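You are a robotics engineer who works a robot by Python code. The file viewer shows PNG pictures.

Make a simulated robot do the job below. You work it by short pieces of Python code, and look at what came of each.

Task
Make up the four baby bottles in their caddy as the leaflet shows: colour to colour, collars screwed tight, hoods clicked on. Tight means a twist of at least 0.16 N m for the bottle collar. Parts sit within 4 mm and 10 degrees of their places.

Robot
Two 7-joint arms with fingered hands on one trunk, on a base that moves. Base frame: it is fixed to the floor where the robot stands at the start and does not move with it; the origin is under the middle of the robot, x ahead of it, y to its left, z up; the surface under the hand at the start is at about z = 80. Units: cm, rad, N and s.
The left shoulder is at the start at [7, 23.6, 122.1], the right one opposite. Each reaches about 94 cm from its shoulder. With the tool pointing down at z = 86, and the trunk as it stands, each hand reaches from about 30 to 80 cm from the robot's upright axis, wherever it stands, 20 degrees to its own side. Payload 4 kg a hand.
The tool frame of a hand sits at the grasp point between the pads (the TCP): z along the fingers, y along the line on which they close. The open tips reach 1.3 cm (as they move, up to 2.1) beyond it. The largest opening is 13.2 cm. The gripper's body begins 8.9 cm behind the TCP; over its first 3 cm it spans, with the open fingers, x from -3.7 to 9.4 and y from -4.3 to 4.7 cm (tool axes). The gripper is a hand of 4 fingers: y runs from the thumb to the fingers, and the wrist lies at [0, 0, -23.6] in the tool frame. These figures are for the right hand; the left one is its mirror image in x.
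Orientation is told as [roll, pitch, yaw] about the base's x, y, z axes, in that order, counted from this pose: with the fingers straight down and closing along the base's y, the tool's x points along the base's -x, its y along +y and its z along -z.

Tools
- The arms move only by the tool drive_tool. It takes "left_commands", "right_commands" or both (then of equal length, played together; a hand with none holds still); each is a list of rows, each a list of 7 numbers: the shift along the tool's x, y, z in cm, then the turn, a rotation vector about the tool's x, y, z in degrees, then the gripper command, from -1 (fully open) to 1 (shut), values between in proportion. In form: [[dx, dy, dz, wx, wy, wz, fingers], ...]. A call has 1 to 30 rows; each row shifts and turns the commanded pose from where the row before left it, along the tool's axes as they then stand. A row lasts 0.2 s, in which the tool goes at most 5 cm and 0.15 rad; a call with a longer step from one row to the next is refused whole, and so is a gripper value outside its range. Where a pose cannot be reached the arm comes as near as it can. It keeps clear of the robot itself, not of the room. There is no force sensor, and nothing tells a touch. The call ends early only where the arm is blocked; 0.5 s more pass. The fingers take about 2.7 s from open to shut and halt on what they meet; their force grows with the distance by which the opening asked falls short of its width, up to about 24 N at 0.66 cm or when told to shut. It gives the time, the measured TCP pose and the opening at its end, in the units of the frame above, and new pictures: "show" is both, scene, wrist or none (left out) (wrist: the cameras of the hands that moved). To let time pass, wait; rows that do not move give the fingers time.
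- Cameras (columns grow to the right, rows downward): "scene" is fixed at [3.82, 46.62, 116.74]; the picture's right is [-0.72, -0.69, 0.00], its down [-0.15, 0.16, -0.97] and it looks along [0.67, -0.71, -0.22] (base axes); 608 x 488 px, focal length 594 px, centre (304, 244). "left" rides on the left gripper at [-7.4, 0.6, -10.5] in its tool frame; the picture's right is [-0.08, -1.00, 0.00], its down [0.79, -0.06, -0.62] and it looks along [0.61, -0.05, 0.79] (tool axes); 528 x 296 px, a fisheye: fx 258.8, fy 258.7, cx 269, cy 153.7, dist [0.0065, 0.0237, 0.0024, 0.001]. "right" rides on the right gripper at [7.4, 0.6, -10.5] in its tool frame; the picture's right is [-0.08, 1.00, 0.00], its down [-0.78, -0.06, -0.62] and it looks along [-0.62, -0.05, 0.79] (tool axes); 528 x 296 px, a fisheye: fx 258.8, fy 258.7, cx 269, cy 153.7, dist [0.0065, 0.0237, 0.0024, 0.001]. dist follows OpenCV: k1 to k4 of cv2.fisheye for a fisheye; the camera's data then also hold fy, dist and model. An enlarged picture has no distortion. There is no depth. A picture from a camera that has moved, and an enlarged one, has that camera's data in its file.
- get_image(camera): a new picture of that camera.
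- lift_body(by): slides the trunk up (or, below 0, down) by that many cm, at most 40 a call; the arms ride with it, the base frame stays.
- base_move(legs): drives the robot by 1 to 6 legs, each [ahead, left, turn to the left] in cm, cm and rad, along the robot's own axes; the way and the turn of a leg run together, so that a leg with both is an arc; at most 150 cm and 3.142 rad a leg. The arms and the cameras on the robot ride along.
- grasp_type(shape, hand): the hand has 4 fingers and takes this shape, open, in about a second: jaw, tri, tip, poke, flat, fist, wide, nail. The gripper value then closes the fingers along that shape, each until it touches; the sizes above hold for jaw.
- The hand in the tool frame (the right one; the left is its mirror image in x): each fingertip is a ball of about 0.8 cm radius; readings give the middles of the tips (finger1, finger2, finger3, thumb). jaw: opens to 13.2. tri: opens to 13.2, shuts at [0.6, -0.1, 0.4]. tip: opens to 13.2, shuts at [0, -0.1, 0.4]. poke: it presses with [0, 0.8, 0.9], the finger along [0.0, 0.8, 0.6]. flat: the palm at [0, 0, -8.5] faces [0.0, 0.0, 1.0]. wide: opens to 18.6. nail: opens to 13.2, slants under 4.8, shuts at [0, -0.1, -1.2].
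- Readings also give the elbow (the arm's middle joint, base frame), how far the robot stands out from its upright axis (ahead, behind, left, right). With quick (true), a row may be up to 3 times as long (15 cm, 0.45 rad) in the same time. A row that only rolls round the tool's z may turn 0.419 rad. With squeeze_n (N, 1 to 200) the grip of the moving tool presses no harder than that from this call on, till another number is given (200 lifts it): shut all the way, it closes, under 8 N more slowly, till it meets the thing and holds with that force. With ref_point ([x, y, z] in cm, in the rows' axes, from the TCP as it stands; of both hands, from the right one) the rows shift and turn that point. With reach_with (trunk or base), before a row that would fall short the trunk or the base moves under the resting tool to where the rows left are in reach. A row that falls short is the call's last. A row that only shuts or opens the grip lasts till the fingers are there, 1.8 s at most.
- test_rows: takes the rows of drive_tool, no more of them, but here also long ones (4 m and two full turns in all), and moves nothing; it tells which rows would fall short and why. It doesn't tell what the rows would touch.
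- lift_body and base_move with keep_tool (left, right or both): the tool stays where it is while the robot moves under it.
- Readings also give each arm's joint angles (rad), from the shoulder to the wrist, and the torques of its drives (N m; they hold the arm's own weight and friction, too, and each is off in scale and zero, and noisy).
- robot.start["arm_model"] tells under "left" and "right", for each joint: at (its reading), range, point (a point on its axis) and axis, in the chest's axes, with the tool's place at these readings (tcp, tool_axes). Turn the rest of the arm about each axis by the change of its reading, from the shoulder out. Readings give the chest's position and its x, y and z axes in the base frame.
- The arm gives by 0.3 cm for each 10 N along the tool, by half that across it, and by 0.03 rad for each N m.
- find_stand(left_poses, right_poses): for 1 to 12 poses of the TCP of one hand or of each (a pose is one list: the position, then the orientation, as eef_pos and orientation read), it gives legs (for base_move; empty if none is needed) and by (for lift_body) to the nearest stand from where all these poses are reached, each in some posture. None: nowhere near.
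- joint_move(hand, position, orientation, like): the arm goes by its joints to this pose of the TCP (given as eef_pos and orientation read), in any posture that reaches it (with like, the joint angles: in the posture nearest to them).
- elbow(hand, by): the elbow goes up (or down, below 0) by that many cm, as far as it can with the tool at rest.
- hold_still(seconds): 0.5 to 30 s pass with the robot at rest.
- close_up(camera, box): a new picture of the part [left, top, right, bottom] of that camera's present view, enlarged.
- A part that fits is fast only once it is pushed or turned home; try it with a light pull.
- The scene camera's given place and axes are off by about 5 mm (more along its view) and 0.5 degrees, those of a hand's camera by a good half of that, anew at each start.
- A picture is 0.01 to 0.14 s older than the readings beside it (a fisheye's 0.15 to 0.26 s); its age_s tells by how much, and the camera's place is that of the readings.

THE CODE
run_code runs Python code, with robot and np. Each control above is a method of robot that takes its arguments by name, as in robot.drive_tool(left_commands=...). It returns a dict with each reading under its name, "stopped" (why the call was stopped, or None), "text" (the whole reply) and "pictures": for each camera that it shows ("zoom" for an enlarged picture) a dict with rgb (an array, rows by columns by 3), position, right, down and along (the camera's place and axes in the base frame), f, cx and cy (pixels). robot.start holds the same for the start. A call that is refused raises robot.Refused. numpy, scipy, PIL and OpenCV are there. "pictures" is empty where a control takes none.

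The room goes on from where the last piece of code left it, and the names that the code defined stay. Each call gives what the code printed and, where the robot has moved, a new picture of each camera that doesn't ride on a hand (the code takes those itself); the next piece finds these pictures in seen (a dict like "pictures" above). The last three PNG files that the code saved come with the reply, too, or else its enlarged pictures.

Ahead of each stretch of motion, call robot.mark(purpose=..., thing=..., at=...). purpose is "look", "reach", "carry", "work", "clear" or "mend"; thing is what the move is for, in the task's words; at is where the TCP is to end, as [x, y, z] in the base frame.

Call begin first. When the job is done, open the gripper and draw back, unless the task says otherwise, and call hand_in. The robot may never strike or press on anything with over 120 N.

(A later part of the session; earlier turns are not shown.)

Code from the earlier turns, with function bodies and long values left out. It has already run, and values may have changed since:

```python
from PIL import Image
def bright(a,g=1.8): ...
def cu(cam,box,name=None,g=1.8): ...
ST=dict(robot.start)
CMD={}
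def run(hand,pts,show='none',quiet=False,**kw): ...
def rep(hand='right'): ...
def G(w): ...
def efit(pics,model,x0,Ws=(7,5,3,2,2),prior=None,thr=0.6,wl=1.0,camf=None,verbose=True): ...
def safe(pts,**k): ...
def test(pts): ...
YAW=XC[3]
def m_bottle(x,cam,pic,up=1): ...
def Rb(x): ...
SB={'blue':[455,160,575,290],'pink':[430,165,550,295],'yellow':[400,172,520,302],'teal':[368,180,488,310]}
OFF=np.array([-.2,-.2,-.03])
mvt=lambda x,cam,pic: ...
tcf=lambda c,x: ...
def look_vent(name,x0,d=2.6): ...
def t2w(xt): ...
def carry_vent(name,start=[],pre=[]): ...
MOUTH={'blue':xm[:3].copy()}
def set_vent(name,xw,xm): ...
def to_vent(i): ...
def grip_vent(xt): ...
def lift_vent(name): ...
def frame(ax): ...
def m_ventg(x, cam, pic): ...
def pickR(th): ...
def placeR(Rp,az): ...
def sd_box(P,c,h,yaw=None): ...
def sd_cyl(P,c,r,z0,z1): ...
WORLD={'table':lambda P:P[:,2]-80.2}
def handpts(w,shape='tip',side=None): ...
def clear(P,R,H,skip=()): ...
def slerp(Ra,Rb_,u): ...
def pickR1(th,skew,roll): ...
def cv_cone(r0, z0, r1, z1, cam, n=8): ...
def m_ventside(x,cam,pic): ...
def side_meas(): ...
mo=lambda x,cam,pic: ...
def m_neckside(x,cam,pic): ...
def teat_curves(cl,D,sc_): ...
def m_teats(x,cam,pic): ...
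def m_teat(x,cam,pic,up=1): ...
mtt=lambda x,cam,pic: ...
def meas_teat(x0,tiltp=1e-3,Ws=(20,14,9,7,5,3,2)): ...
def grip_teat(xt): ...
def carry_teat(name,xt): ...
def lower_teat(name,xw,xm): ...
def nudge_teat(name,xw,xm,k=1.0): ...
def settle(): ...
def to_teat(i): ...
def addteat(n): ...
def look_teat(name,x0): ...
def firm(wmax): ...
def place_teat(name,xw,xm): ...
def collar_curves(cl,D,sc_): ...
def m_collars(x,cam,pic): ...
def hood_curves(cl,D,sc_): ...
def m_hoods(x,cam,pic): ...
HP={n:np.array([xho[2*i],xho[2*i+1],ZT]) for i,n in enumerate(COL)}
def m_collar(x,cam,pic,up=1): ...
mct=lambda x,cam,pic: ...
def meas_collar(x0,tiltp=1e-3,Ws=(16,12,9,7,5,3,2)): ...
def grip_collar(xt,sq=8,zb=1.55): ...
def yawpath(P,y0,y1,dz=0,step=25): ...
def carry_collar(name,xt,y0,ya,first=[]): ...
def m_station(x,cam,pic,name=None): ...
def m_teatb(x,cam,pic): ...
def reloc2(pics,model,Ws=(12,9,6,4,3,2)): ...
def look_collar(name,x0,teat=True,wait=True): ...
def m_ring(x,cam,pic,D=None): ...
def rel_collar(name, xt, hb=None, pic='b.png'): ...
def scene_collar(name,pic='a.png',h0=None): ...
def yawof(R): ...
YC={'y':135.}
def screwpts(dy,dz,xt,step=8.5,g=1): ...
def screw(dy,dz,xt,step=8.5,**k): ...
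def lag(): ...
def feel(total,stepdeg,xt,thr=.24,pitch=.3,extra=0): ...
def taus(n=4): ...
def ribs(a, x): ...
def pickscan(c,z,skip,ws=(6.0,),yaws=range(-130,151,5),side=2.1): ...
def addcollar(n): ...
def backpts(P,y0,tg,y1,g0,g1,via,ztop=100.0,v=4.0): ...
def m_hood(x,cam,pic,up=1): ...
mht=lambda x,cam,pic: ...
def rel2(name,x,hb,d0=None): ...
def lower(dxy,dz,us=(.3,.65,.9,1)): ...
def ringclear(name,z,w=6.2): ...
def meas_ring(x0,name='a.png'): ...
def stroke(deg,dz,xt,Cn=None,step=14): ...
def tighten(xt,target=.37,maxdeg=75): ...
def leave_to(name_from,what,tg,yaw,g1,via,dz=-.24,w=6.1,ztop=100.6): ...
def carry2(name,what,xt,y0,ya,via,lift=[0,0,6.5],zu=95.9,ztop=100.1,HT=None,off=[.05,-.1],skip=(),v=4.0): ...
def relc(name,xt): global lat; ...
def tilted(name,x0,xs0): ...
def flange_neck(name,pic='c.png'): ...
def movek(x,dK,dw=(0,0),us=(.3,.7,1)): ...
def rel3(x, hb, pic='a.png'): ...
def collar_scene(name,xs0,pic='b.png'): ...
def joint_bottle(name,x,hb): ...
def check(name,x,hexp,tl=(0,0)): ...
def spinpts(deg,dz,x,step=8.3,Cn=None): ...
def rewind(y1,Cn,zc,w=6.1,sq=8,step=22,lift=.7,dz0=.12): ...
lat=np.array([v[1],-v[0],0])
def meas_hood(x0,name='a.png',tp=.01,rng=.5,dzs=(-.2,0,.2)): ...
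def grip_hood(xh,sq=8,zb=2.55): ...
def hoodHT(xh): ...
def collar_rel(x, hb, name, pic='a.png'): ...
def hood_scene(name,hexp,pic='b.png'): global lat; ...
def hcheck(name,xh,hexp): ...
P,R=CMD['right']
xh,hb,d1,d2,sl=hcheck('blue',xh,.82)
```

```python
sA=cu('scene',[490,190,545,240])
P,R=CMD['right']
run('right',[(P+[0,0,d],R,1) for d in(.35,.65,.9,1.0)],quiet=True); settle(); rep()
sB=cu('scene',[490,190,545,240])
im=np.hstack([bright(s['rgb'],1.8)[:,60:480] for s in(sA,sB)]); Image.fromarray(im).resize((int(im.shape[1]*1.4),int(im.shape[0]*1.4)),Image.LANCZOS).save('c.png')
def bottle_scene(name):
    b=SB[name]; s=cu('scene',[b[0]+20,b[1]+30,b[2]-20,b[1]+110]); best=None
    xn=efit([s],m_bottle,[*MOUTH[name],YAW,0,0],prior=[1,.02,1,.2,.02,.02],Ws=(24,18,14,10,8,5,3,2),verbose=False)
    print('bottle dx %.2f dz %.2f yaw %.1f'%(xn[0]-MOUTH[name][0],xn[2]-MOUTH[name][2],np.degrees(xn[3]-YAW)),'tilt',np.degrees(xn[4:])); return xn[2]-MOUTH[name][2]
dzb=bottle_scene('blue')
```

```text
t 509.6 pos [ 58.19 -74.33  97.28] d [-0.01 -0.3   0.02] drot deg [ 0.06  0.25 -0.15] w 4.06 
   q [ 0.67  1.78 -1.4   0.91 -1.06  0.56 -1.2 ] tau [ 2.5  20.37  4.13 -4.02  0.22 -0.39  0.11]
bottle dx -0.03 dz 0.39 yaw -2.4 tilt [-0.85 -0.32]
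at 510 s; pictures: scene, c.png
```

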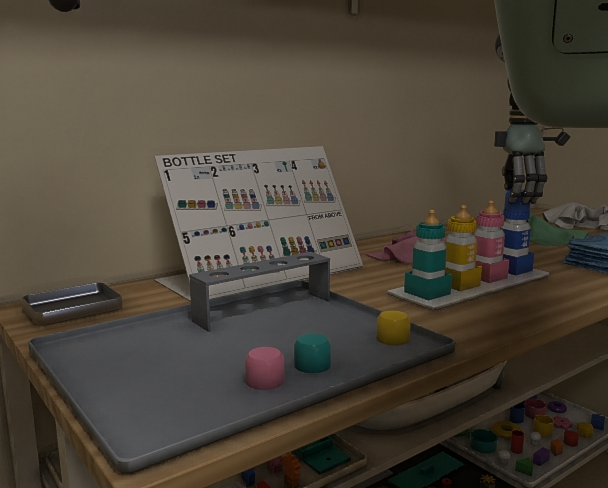

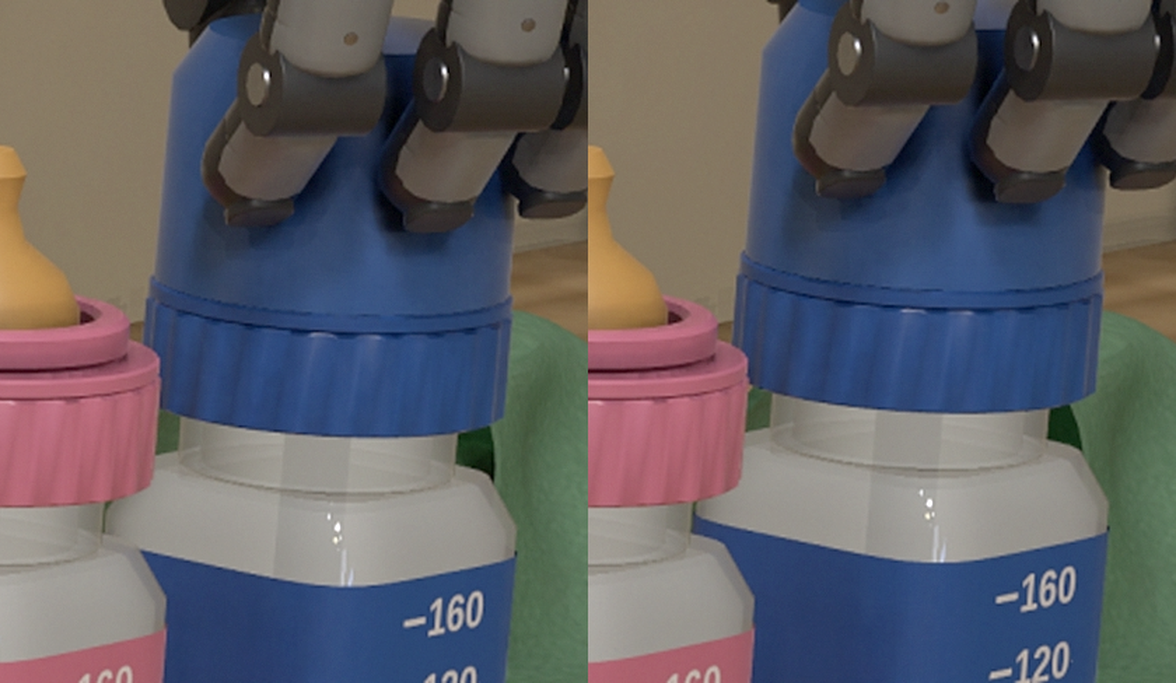

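```python
def addhood(n): WORLD['cap '+n]=lambda P,c=MOUTH[n]:np.minimum(sd_cyl(P,c,2.58,94.3,97.65),sd_cyl(P,c,2.2,94.3,98.25))
def leave_hood(name,nxt,dz,via,ztop=102.0):
    addhood(name); P,R=CMD['right']; g=G(6.3); P1=P+[0,0,dz]; tg=HP[nxt]+OFF+[.1,.1,5.9]
    pts=backpts(P1,YC['y'],tg,60,g,g,via,ztop=ztop)
    c=min(clear(p_,R_,handpts(6.3,'jaw'),('tray','table'))[0] for p_,R_,_ in pts[1:]); print(len(pts),c,test(pts)); assert c[0]>.3
    robot.mark(purpose='clear',thing=name+' hood',at=[P[0],P[1],101])
    run('right',[(P+[0,0,dz*.6],R,1),(P1,R,1),(P1,R,1),(P1,R,g)],quiet=True)
    robot.mark(purpose='reach',thing=nxt+' hood',at=[tg[0],tg[1],83.2]); safe(pts); settle(); YC['y']=60.
leave_hood('blue','pink',-.38,[([61,-52,101],2,.3),([60.5,-36,99],8,.5)])
xh=meas_hood(np.array([0,0,6.1]),tp=1e-3); bottle_scene('blue'); s=cu('scene',[400,170,555,290],'c.png')
```

```text
24 (1.47, 'hood pink', (0.0, 4.0, 0.0)) every row is in reach
t 517.5 pos [58.37 -2.2  86.73] d [-0.23 -0.14  0.22] drot deg [ 0.05 -0.03  0.33] w 6.18 
   q [ 1.39  0.7  -1.89  1.99 -1.22 -0.3   0.58] tau [17.8   0.64  7.19  2.62  0.23 -0.39  0.05]
  fit [ 0.068 -0.456  6.028 -0.     0.001] n 110 inl 0.94 med 0.26
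bottle dx -0.04 dz 0.01 yaw -1.8 tilt [-0.23 -0.35]
at 518 s; pictures: scene, a.png, c.png
```

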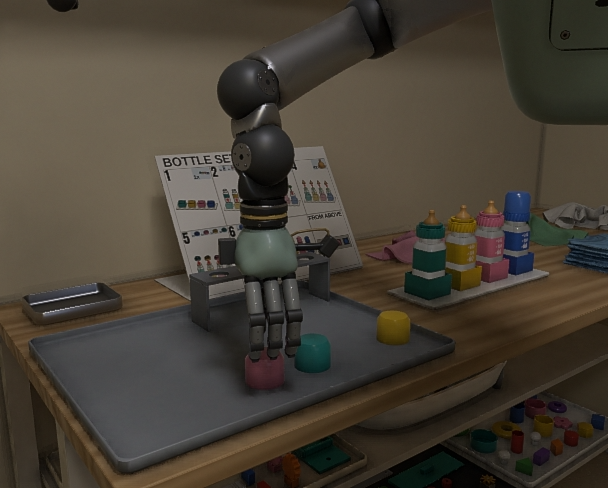

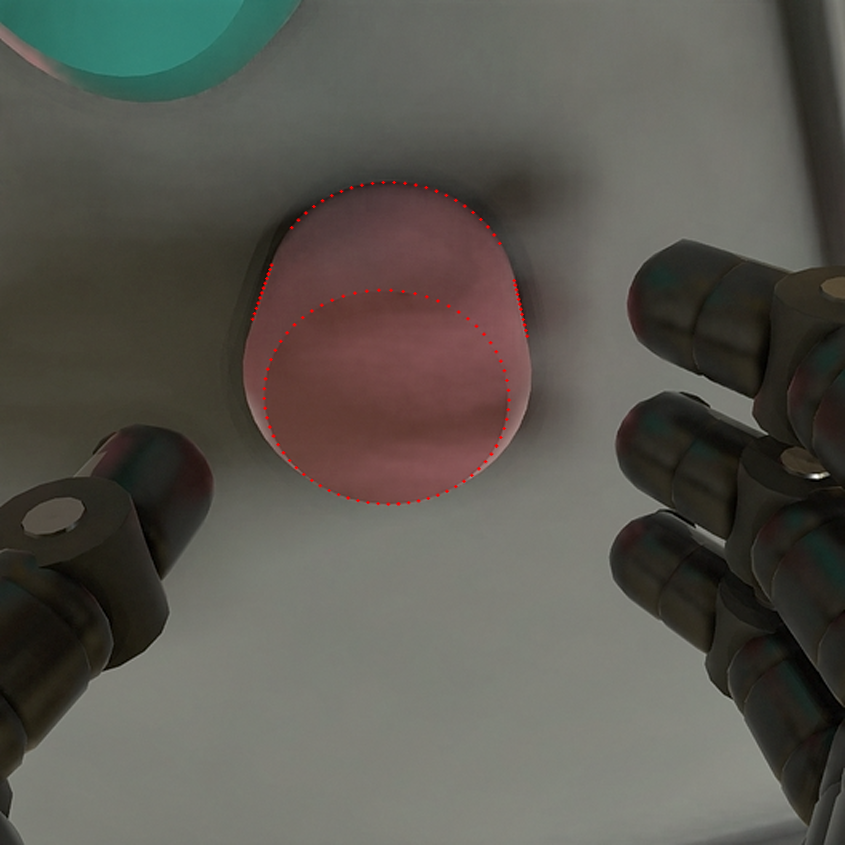

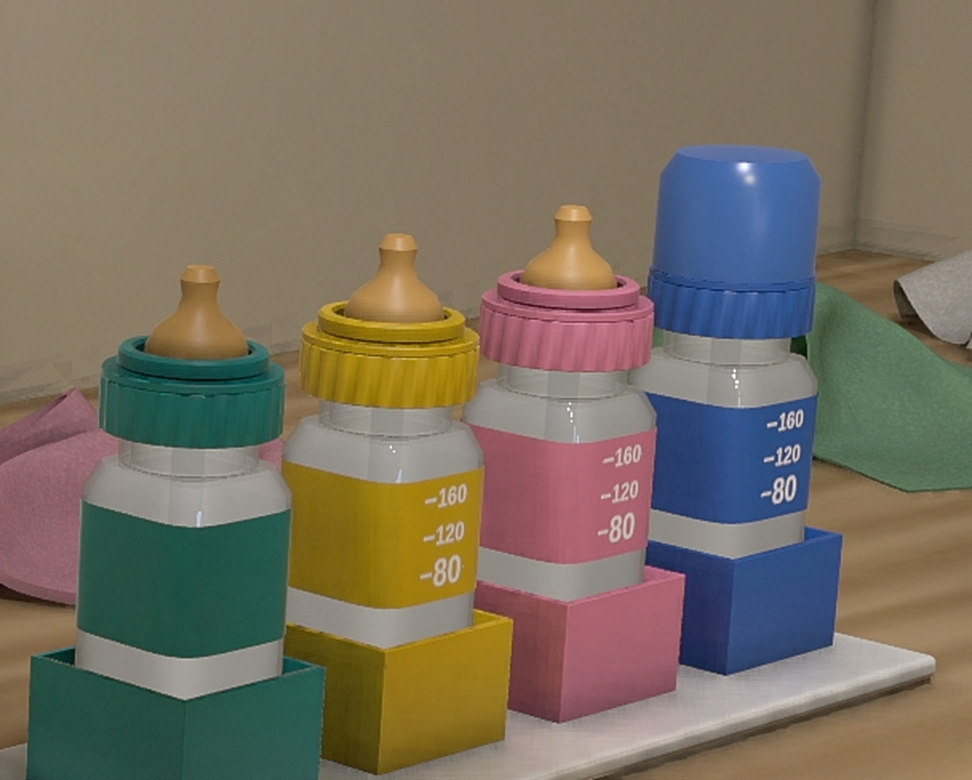

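```python
xh=grip_hood(xh); assert 3.9<ST['right_width']<4.6 and abs(xh[2]-2.55)<.3
carry2('pink','hood',xh,50,60,[([60,-22,97],6,.4),([61,-37,101.3],8,.65),([61.3,-52,101.5],2,.88)],lift=[0,0,8],zu=96.1,ztop=101.4,HT=hoodHT(xh),off=[.08,-.1])
xh,hb,d1,d2,sl=hcheck('pink',xh,2.55)
```

```text
t 521.2 pos [58.78 -2.34 83.36] d [-0.13 -0.11  0.33] drot deg [-0.01 -0.13  0.33] w 4.21 
   q [ 1.32  0.69 -1.91  1.91 -1.16 -0.34  0.5 ] tau [17.78  0.31  6.75  2.34  0.19 -0.32  0.07]
[[2.34, 2.09, 0.55], [-0.06, 3.08, 0.45], [-2.39, 2.22, 0.53], [-0.05, -3.4, 0.27]]
  fit [ 0.084 -0.165  2.567 -0.005  0.008] n 110 inl 0.99 med 0.25
21 (1.43, 'top pink', (0.0, 0.0, 2.0))
t 527.7 pos [ 59.31 -65.53  98.98] d [-0.31 -0.28  0.31] drot deg [0.15 0.18 0.42] w 4.13 
   q [ 0.83  1.93 -1.37  1.36 -1.11  0.34 -0.96] tau [ 1.89 14.53  6.9  -2.74  0.11 -0.37  0.13]
[[2.28, 1.97, 0.5], [-0.05, 3.03, 0.54], [-2.39, 2.22, 0.53], [-0.05, -3.4, 0.27]]
hood in tool [ 0.11 -0.17  2.55  0.    0.02]
hood: underside 2.61 left 0.01 tilt [-0.45  0.  ] | collar: underside -1.08 left 0.06 tilt [-0.62 -0.11] | collar-hood left 0.05, hood over collar underside 3.69
band-hood [ 0.17 -0.08] collar-hood [ 0.13 -0.09] | scene-left: band 0.12 collar 0.07 yaw -0.6
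at 528 s; pictures: scene, b.png, a.png
```

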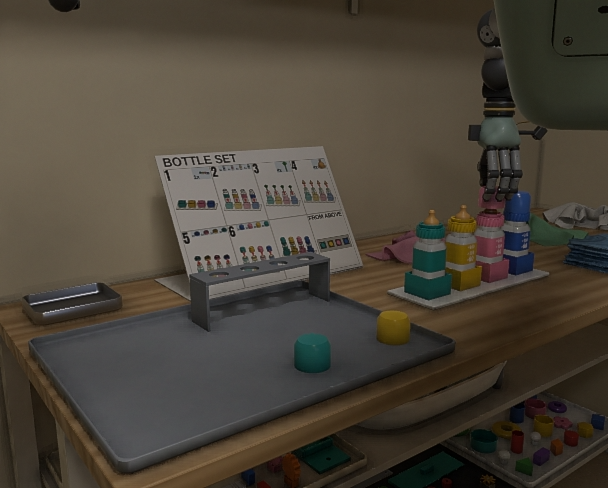

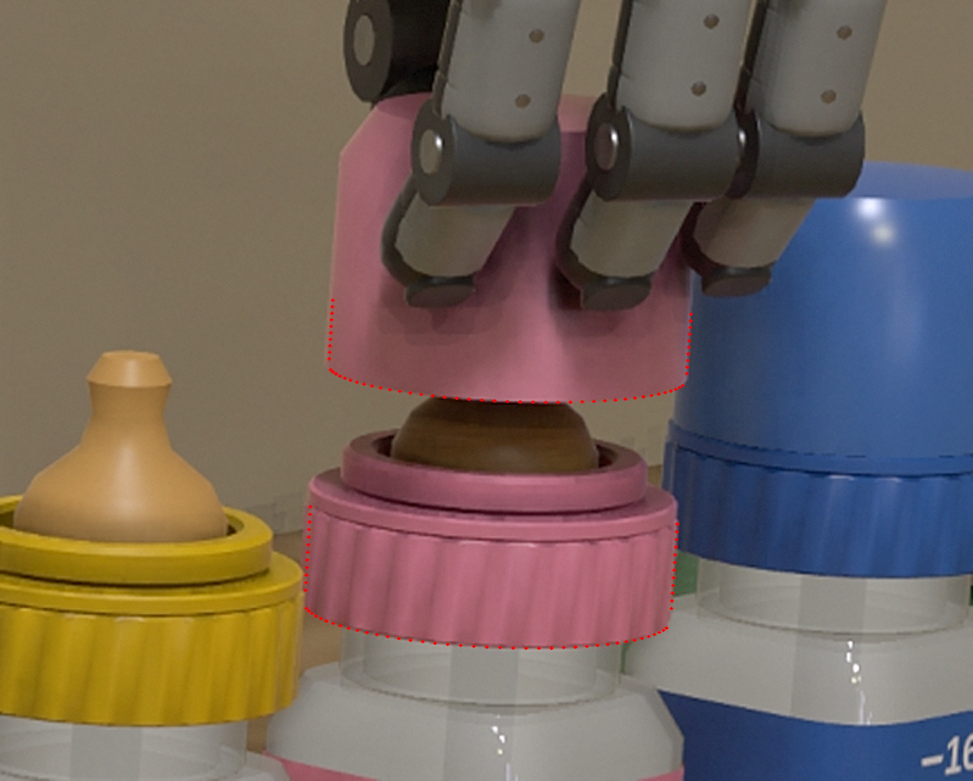

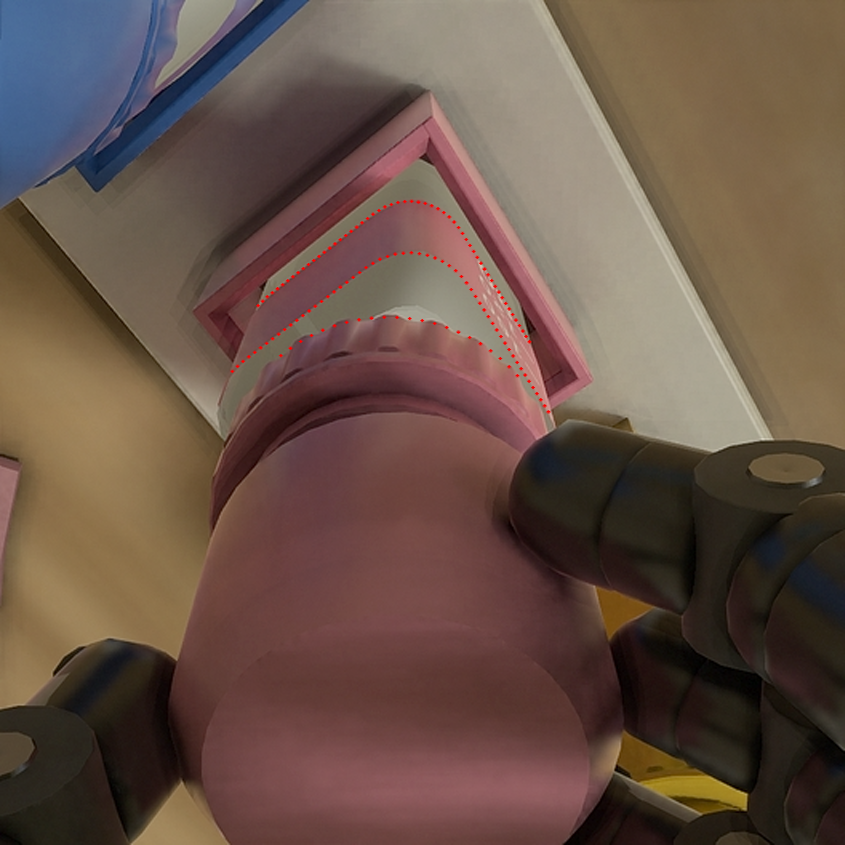

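```python
def lower_h(dxy,dz,sq=20,us=(.3,.65,.9,1)):
    P,R=CMD['right']; run('right',[(P+np.r_[np.array(dxy)*u,dz*u],R,1) for u in us],quiet=True,squeeze_n=sq); settle(); rep()
lower_h([.09,-.08],-(hb-1.58))
xh,hb,d1,d2,sl=hcheck('pink',xh,1.58)
```

```text
t 529.7 pos [ 59.48 -65.42  97.8 ] d [-0.23 -0.09  0.16] drot deg [ 0.16  0.01 -0.15] w 3.97 
   q [ 0.83  1.92 -1.4   1.35 -1.09  0.34 -0.95] tau [ 2.05 15.76  6.57 -2.78  0.13 -0.3   0.09]
hood in tool [ 0.12 -0.15  2.53  0.    0.02]
hood: underside 1.56 left 0.09 tilt [-0.3  -0.25] | collar: underside -1.08 left 0.06 tilt [-0.62 -0.11] | collar-hood left -0.04, hood over collar underside 2.65
band-hood [ 0.11 -0.01] collar-hood [ 0.07 -0.02] | scene-left: band 0.09 collar 0.05 yaw -0.6
at 530 s; pictures: scene, b.png, a.png
```

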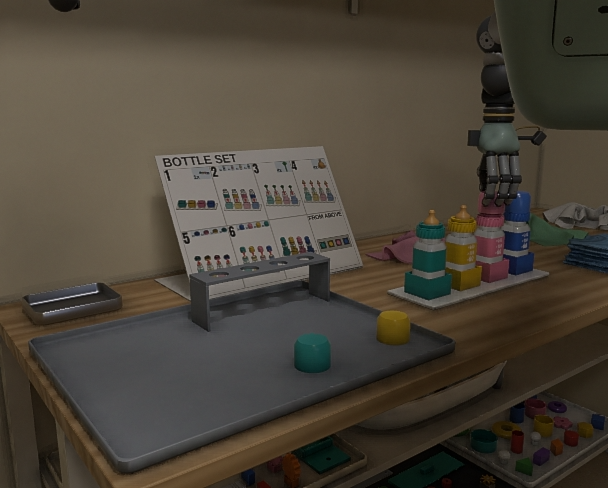

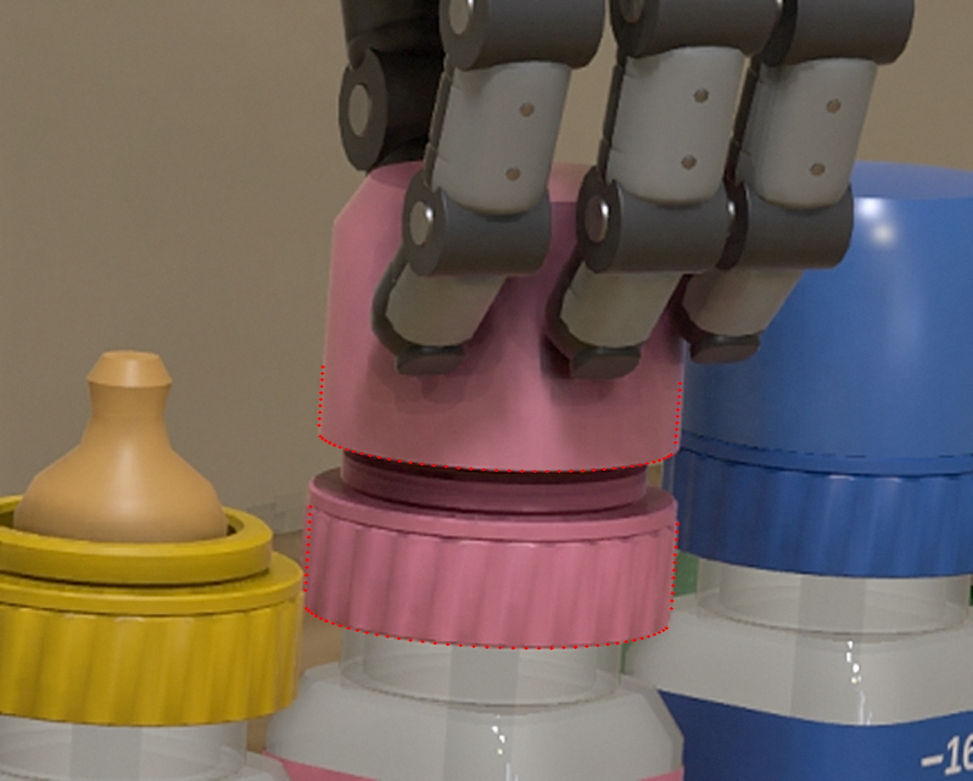

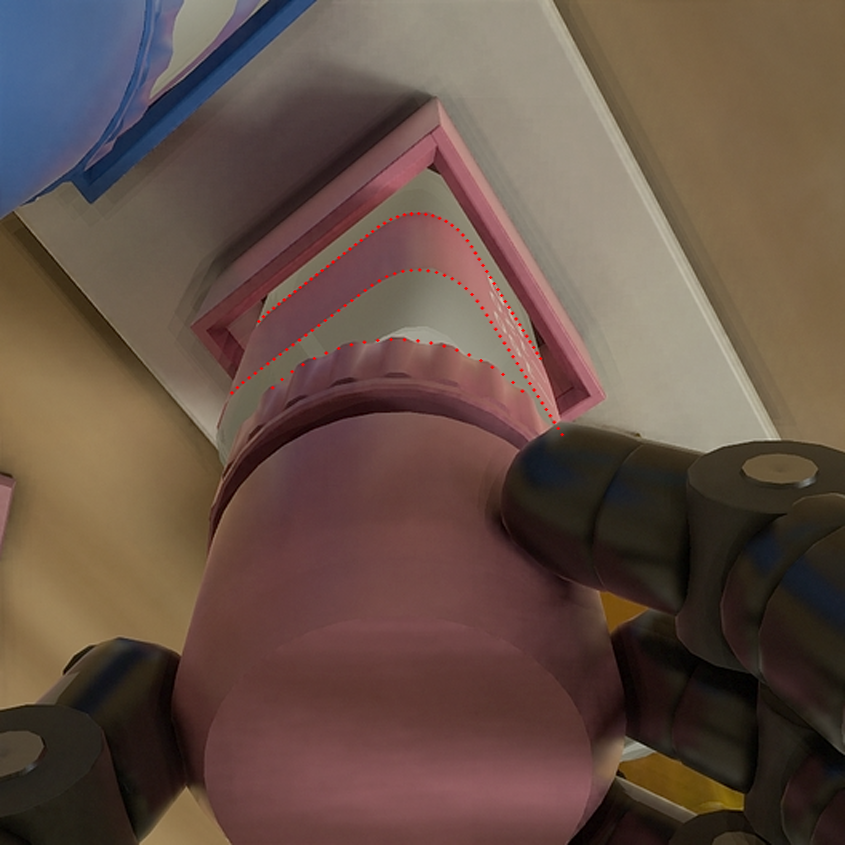

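```python
def press_hood(name,hb,dxy=(0,0)):
    P,R=CMD['right']; robot.mark(purpose='work',thing=name+' hood',at=[P[0],P[1],96.9]); z0=ST['right_eef_pos'][2]; t0=ST['right_joint torques'][1]
    b=SB[name]; box=[b[0]+33,b[1]+22,b[2]-33,b[1]+76]; d=hb-.96
    run('right',[(P+np.r_[np.array(dxy)*u,-d*u],R,1) for u in(.3,.65,.9,1)],quiet=True)
    fell=z0-ST['right_eef_pos'][2]; print('asked %.2f went %.2f, shoulder torque change %.1f'%(d,fell,ST['right_joint torques'][1]-t0))
    if fell<d-.2 or ST['right_joint torques'][1]-t0<-1.6: print('CAUGHT?'); return False
    P,R=CMD['right']
    run('right',[(P-[0,0,k],R,1) for k in(.25,.55,.8,.9,.9,.9)],quiet=True); print('pressed: torque change %.1f'%(ST['right_joint torques'][1]-t0),'z',ST['right_eef_pos'][2])
    sA=cu('scene',box); P,R=CMD['right']
    run('right',[(P+[0,0,k],R,1) for k in(.35,.65,.9,1.0)],quiet=True); settle(); rep(); sB=cu('scene',box)
    im=np.hstack([bright(s['rgb'],1.8)[:,20:470] for s in(sA,sB)]); Image.fromarray(im).resize((int(im.shape[1]*1.4),int(im.shape[0]*1.4)),Image.LANCZOS).save('c.png')
    return bottle_scene(name)
dzb=press_hood('pink',hb,(.015,-.01))
```

```text
asked 0.60 went 0.19, shoulder torque change -2.4
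CAUGHT?
at 531 s; pictures: scene
```

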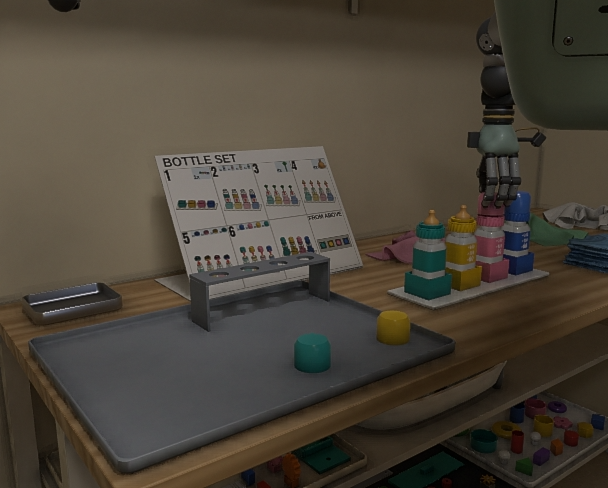

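```python
rep(); xq,hb,d1,d2,sl=hcheck('pink',xh,1.3); print(xq-xh, 'world tilt change',np.degrees(CMD['right'][1]@np.r_[(xq-xh)[3:],0]))
```

```text
t 530.9 pos [ 59.63 -65.59  97.61] d [-0.1  -0.25  0.57] drot deg [-0.15 -0.09 -0.21] w 3.97 
   q [ 0.82  1.91 -1.4   1.34 -1.08  0.34 -0.95] tau [ 0.94 13.36  5.66 -2.27  0.   -0.35  0.17]
hood in tool [ 0.15 -0.17  2.5   0.01  0.03]
hood: underside 1.28 left 0.12 tilt [-1.05 -0.04] | collar: underside -1.05 left 0.02 tilt [-0.41 -0.18] | collar-hood left -0.10, hood over collar underside 2.33
band-hood [ 0.04 -0.  ] collar-hood [ 0.01 -0.05] | scene-left: band 0.04 collar -0.02 yaw -0.5
[ 0.03 -0.02 -0.03  0.01  0.01] world tilt change [-0.83  0.12  0.  ]
at 531 s; pictures: b.png, a.png
```

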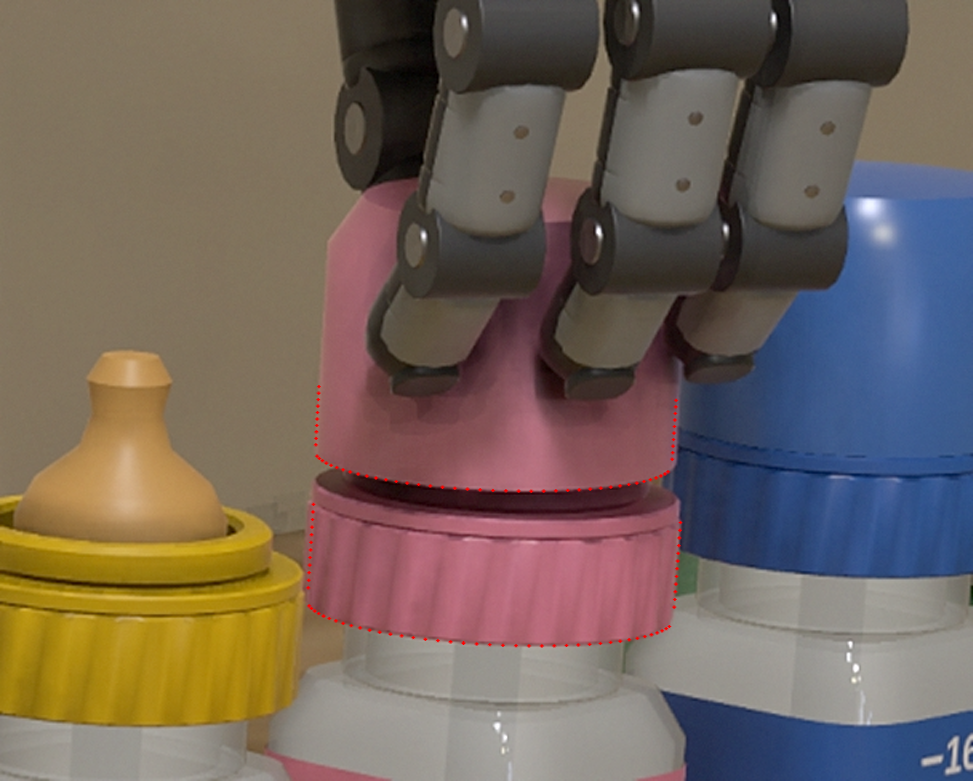

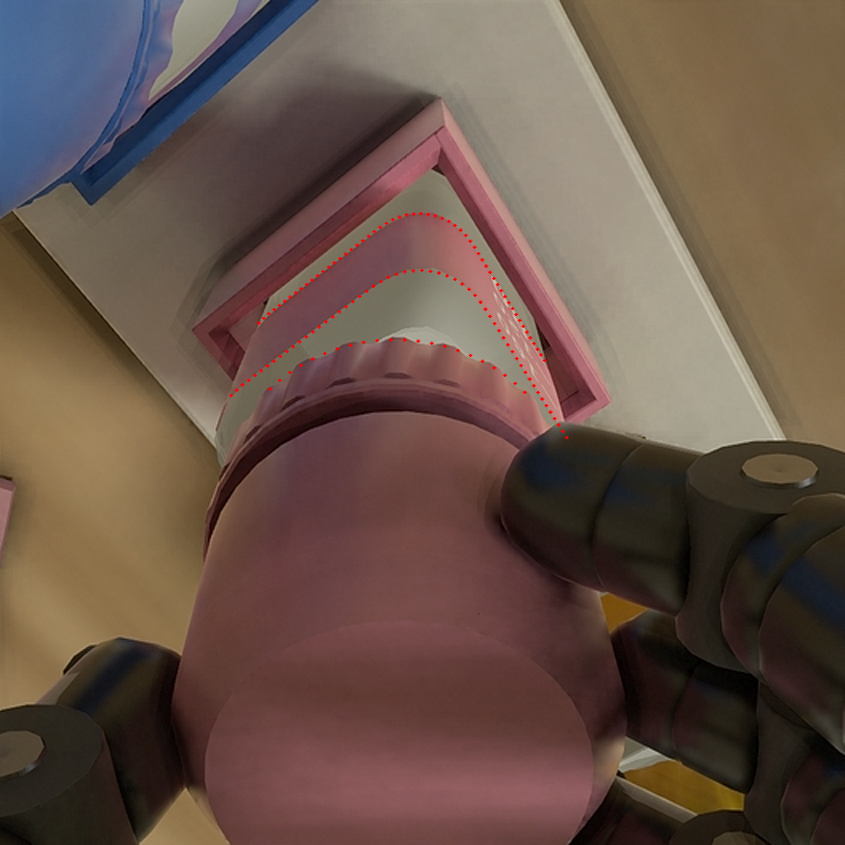

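```python
robot.mark(purpose='mend',thing='pink hood',at=[59.6,-65.4,97.7])
P,R=CMD['right']
run('right',[(P+d,R,1) for d in np.array([[0,0,.35],[0,0,.56],[-.01,-.04,.56],[-.02,-.08,.54]])],quiet=True); settle(); rep()
xq,hb,d1,d2,sl=hcheck('pink',xh,1.5)
def fuse(d1,d2,sl,bias=.03):
    R=CMD['right'][1]; ey=R[:2,1]; A=np.array([-lat[:2],ey]); b=np.array([sl+bias,(d1+d2)@ey/2]); d=np.linalg.solve(A,b); print('fused',d); return d
d=fuse(d1,d2,sl)
```

```text
t 532.3 pos [ 59.54 -65.55  97.88] d [-0.17 -0.13  0.3 ] drot deg [ 0.16  0.01 -0.04] w 3.97 
   q [ 0.82  1.91 -1.39  1.34 -1.09  0.34 -0.95] tau [ 2.3  16.08  6.66 -2.51  0.15 -0.32  0.09]
hood in tool [ 0.13 -0.14  2.52  0.    0.02]
hood: underside 1.57 left 0.16 tilt [-0.43 -0.09] | collar: underside -1.08 left 0.05 tilt [-0.61 -0.07] | collar-hood left -0.11, hood over collar underside 2.65
band-hood [-0.21  0.1 ] collar-hood [-0.04  0.05] | scene-left: band -0.14 collar -0.02 yaw -0.9
fused [-0.12  0.08]
at 532 s; pictures: scene, b.png, a.png
```

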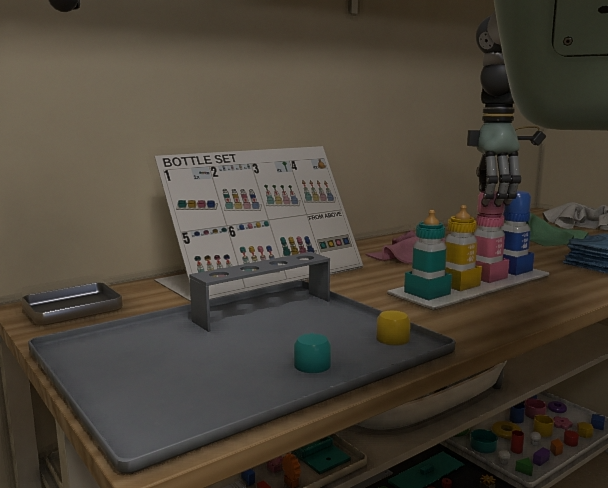

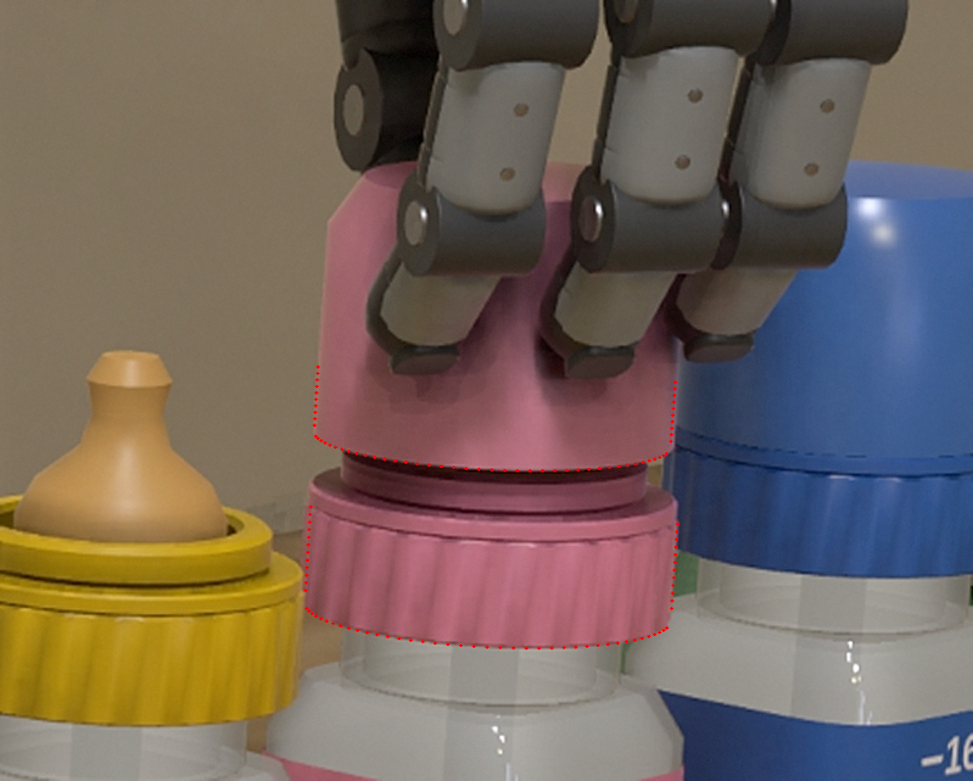

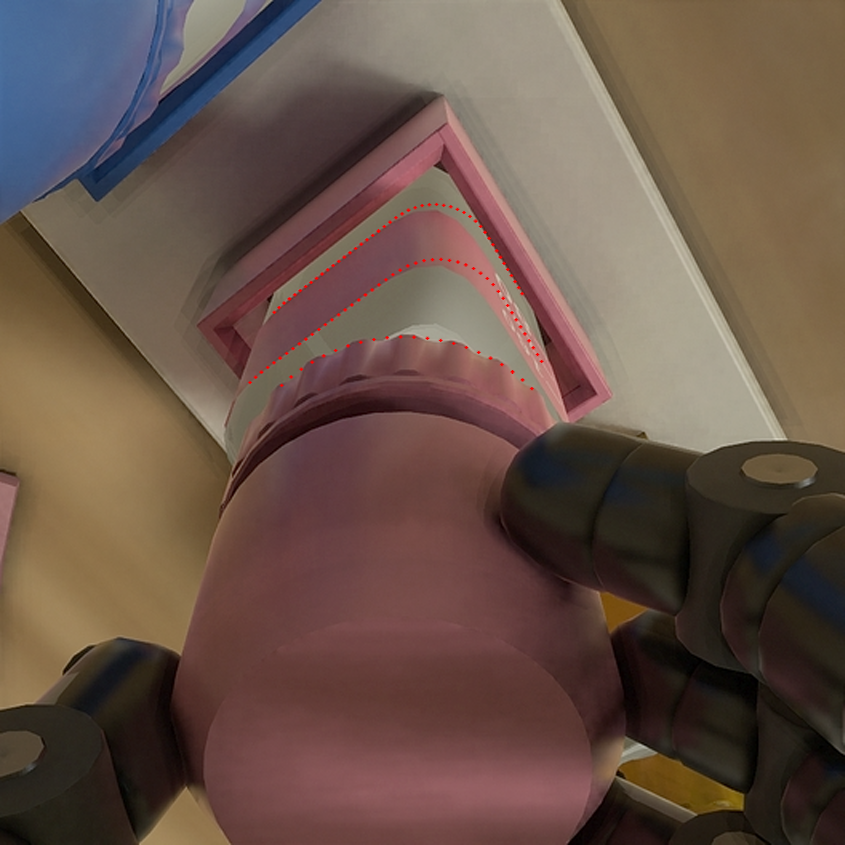

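```python
lower_h([-.055,-.02],-.12,us=(.5,1))
xq,hb,d1,d2,sl=hcheck('pink',xh,1.45); d=fuse(d2,d2,sl)
```

```text
t 533.7 pos [ 59.48 -65.66  97.95] d [-0.17 -0.22  0.49] drot deg [ 0.16  0.01 -0.04] w 3.97 
   q [ 0.82  1.91 -1.4   1.34 -1.08  0.35 -0.95] tau [ 1.97 15.55  6.61 -2.34  0.15 -0.36  0.11]
hood in tool [ 0.13 -0.14  2.53  0.    0.02]
hood: underside 1.51 left 0.03 tilt [-0.43 -0.16] | collar: underside -1.08 left 0.06 tilt [-0.64 -0.09] | collar-hood left 0.03, hood over collar underside 2.59
band-hood [0.13 0.11] collar-hood [0.1  0.08] | scene-left: band 0.16 collar 0.12 yaw -0.6
fused [0.05 0.03]
at 534 s; pictures: scene, b.png, a.png
```

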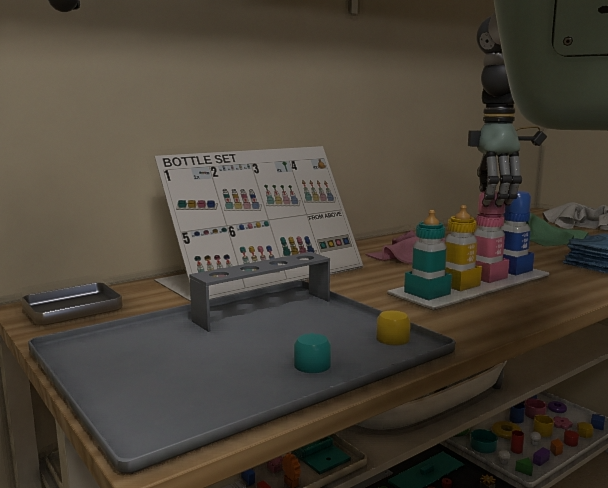

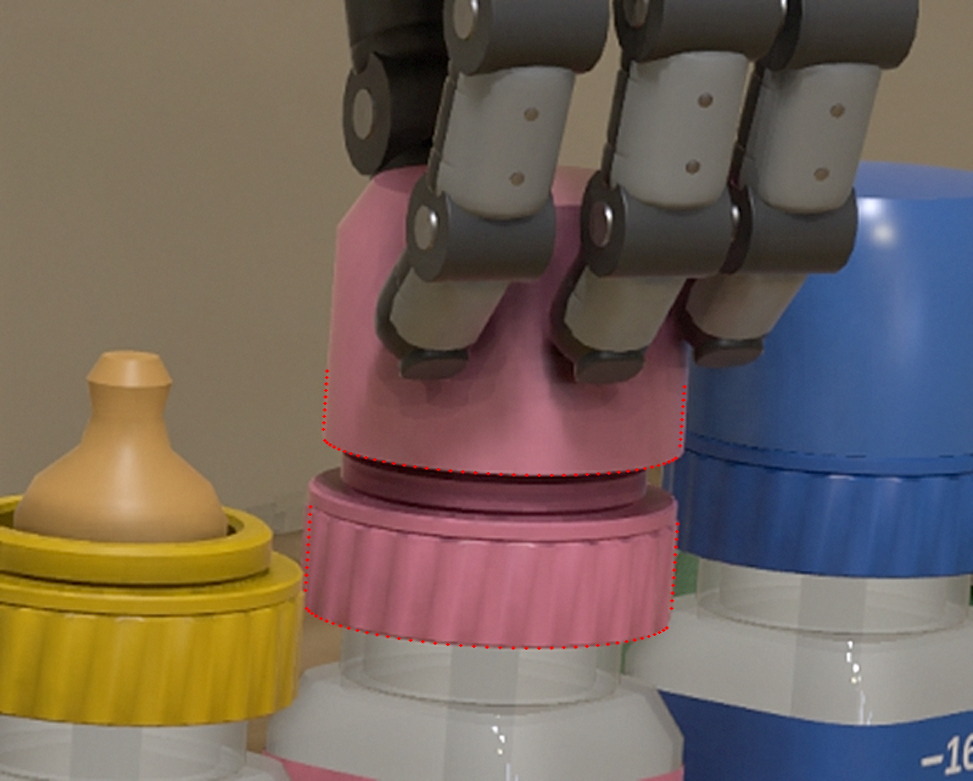

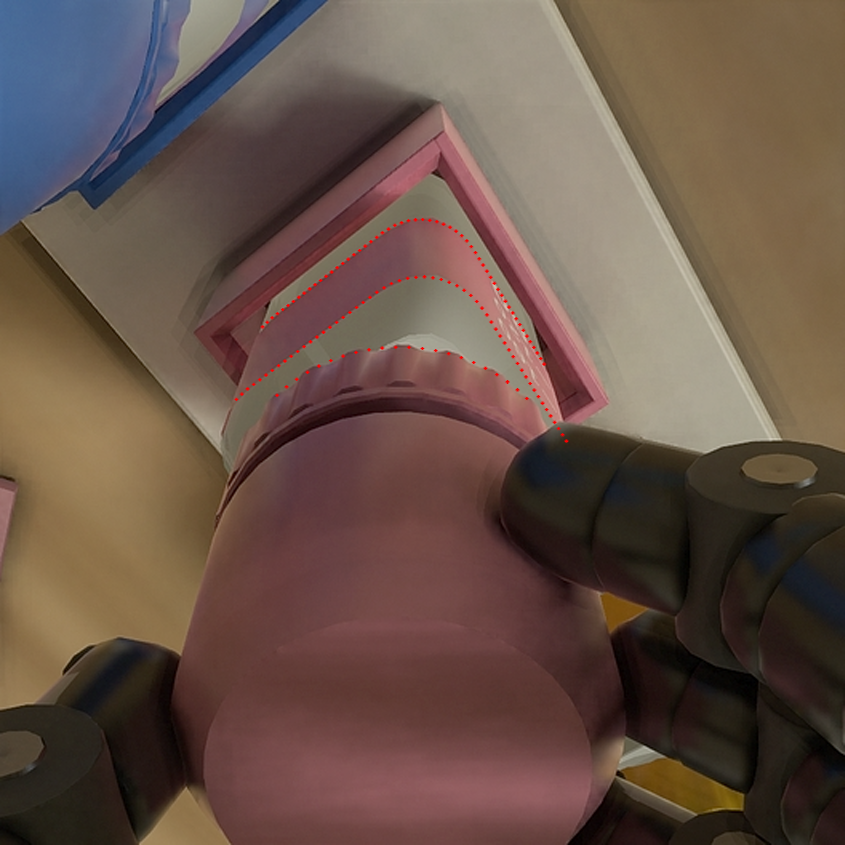

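```python
dzb=press_hood('pink',hb,(0,0))
```

```text
asked 0.55 went 0.85, shoulder torque change -0.5
pressed: torque change -4.2 z 96.86
t 537.6 pos [ 59.51 -65.68  97.32] d [-0.14 -0.24  0.31] drot deg [0.23 0.18 0.02] w 3.98 
   q [ 0.81  1.91 -1.41  1.34 -1.07  0.35 -0.95] tau [ 1.92 15.77  6.6  -2.7   0.21 -0.36  0.07]
bottle dx 0.03 dz 0.28 yaw -0.7 tilt [-0.25 -0.1 ]
at 538 s; pictures: scene, c.png
```

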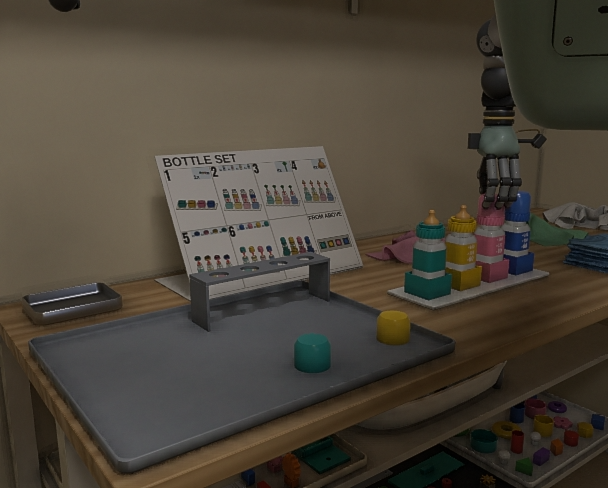

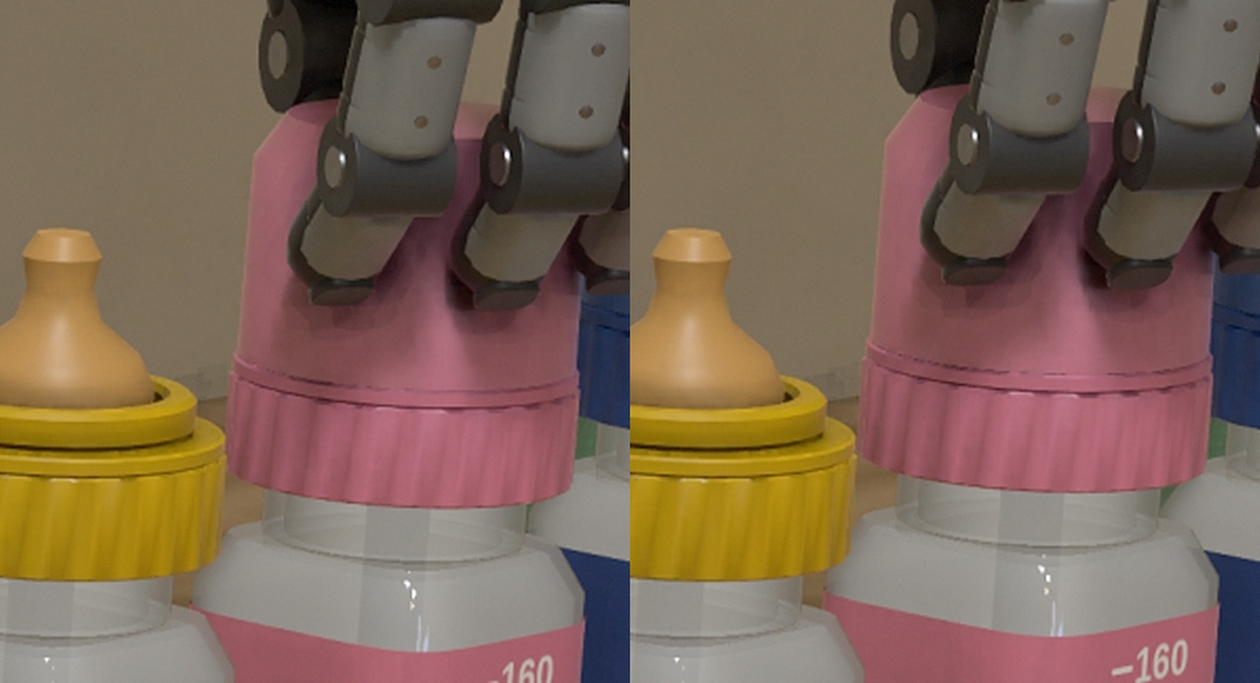

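```python
leave_hood('pink','yellow',-.27,[([61.3,-52,101.3],2,.35),([59.5,-38,99.5],8,.6)])
xh=meas_hood(np.array([0,0,6.1]),tp=1e-3); bottle_scene('pink')
```

```text
16 (1.47, 'hood yellow', (0.0, 4.0, 0.0)) every row is in reach
t 543.5 pos [ 54.61 -25.9   86.67] d [-0.31 -0.1   0.16] drot deg [0.14 0.12 0.05] w 6.25 
   q [ 0.78  1.48 -1.37  2.23 -1.12 -0.4  -0.02] tau [ 8.06  9.77  5.82  3.3   0.23 -0.34  0.06]
  fit [ 0.082 -0.416  5.956  0.     0.   ] n 112 inl 0.99 med 0.25
bottle dx 0.01 dz 0.04 yaw -0.7 tilt [-0.25 -0.28]
at 544 s; pictures: scene, a.png
```

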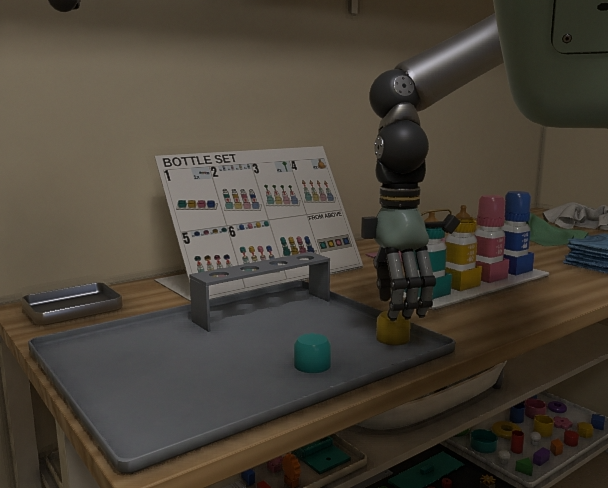

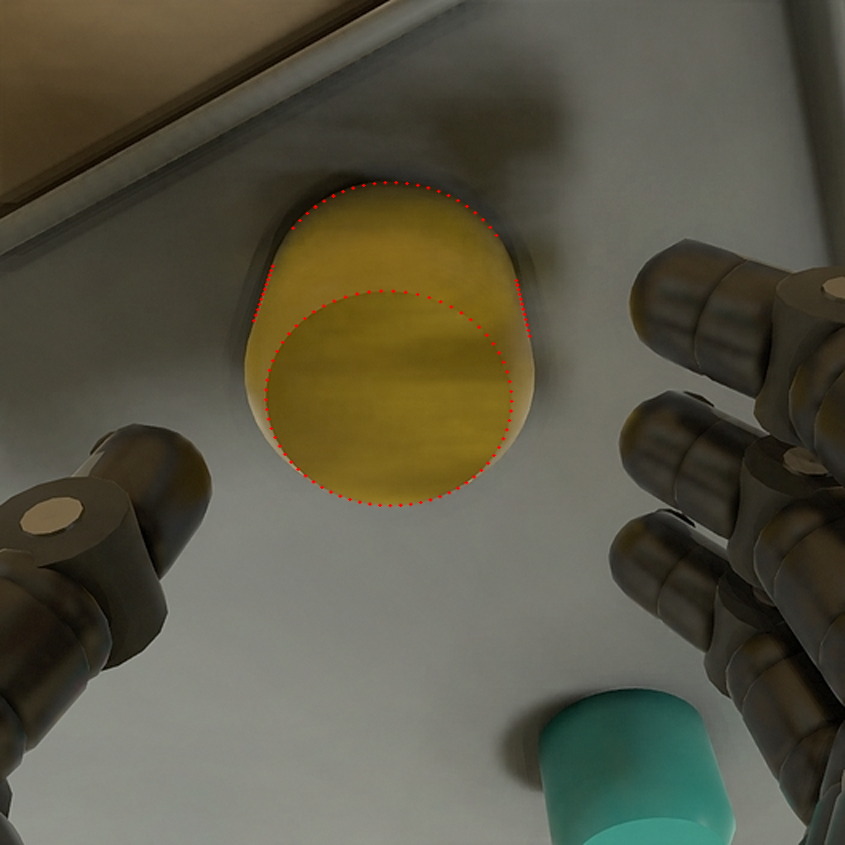

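```python
xh=grip_hood(xh); assert 3.9<ST['right_width']<4.6 and abs(xh[2]-2.55)<.3
carry2('yellow','hood',xh,50,60,[([58.5,-37,100.8],8,.5),([61.3,-48,101.6],4,.85)],lift=[0,0,7],zu=96.1,ztop=101.5,HT=hoodHT(xh),off=[.03,-.27])
xh,hb,d1,d2,sl=hcheck('yellow',xh,2.55); d=fuse(d2,d2,sl,.02)
```

```text
t 547.1 pos [ 54.86 -25.95  83.48] d [-0.33  0.01  0.38] drot deg [0.23 0.06 0.05] w 4.07 
   q [ 0.73  1.44 -1.4   2.15 -1.03 -0.43 -0.09] tau [ 7.88  9.62  5.77  3.23  0.16 -0.29  0.12]
[[2.32, 2.23, 0.5], [0.03, 3.08, 0.49], [-2.34, 2.2, 0.57], [-0.01, -3.42, 0.41]]
  fit [ 0.165 -0.122  2.636 -0.005  0.012] n 108 inl 1.00 med 0.23
14 (1.45, 'top yellow', (2.0, -1.0, 2.0))
t 551.6 pos [ 60.92 -56.78  99.03] d [-0.26 -0.32  0.29] drot deg [0.27 0.15 0.19] w 4.06 
   q [ 0.89  1.94 -1.32  1.64 -1.16  0.21 -0.72] tau [ 2.36 13.21  7.07 -2.24  0.21 -0.3   0.05]
[[2.27, 2.13, 0.53], [0.03, 3.08, 0.49], [-2.32, 2.06, 0.53], [-0.01, -3.42, 0.41]]
hood in tool [ 0.18 -0.13  2.6   0.    0.01]
hood: underside 2.66 left -0.14 tilt [-0.03 -0.14] | collar: underside -1.08 left -0.08 tilt [-0.59 -0.17] | collar-hood left 0.06, hood over collar underside 3.74
band-hood [-0.3  -0.56] collar-hood [-0.49 -0.66] | scene-left: band -0.53 collar -0.75 yaw -0.6
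fused [0.08 0.01]
at 552 s; pictures: scene, b.png, a.png
```

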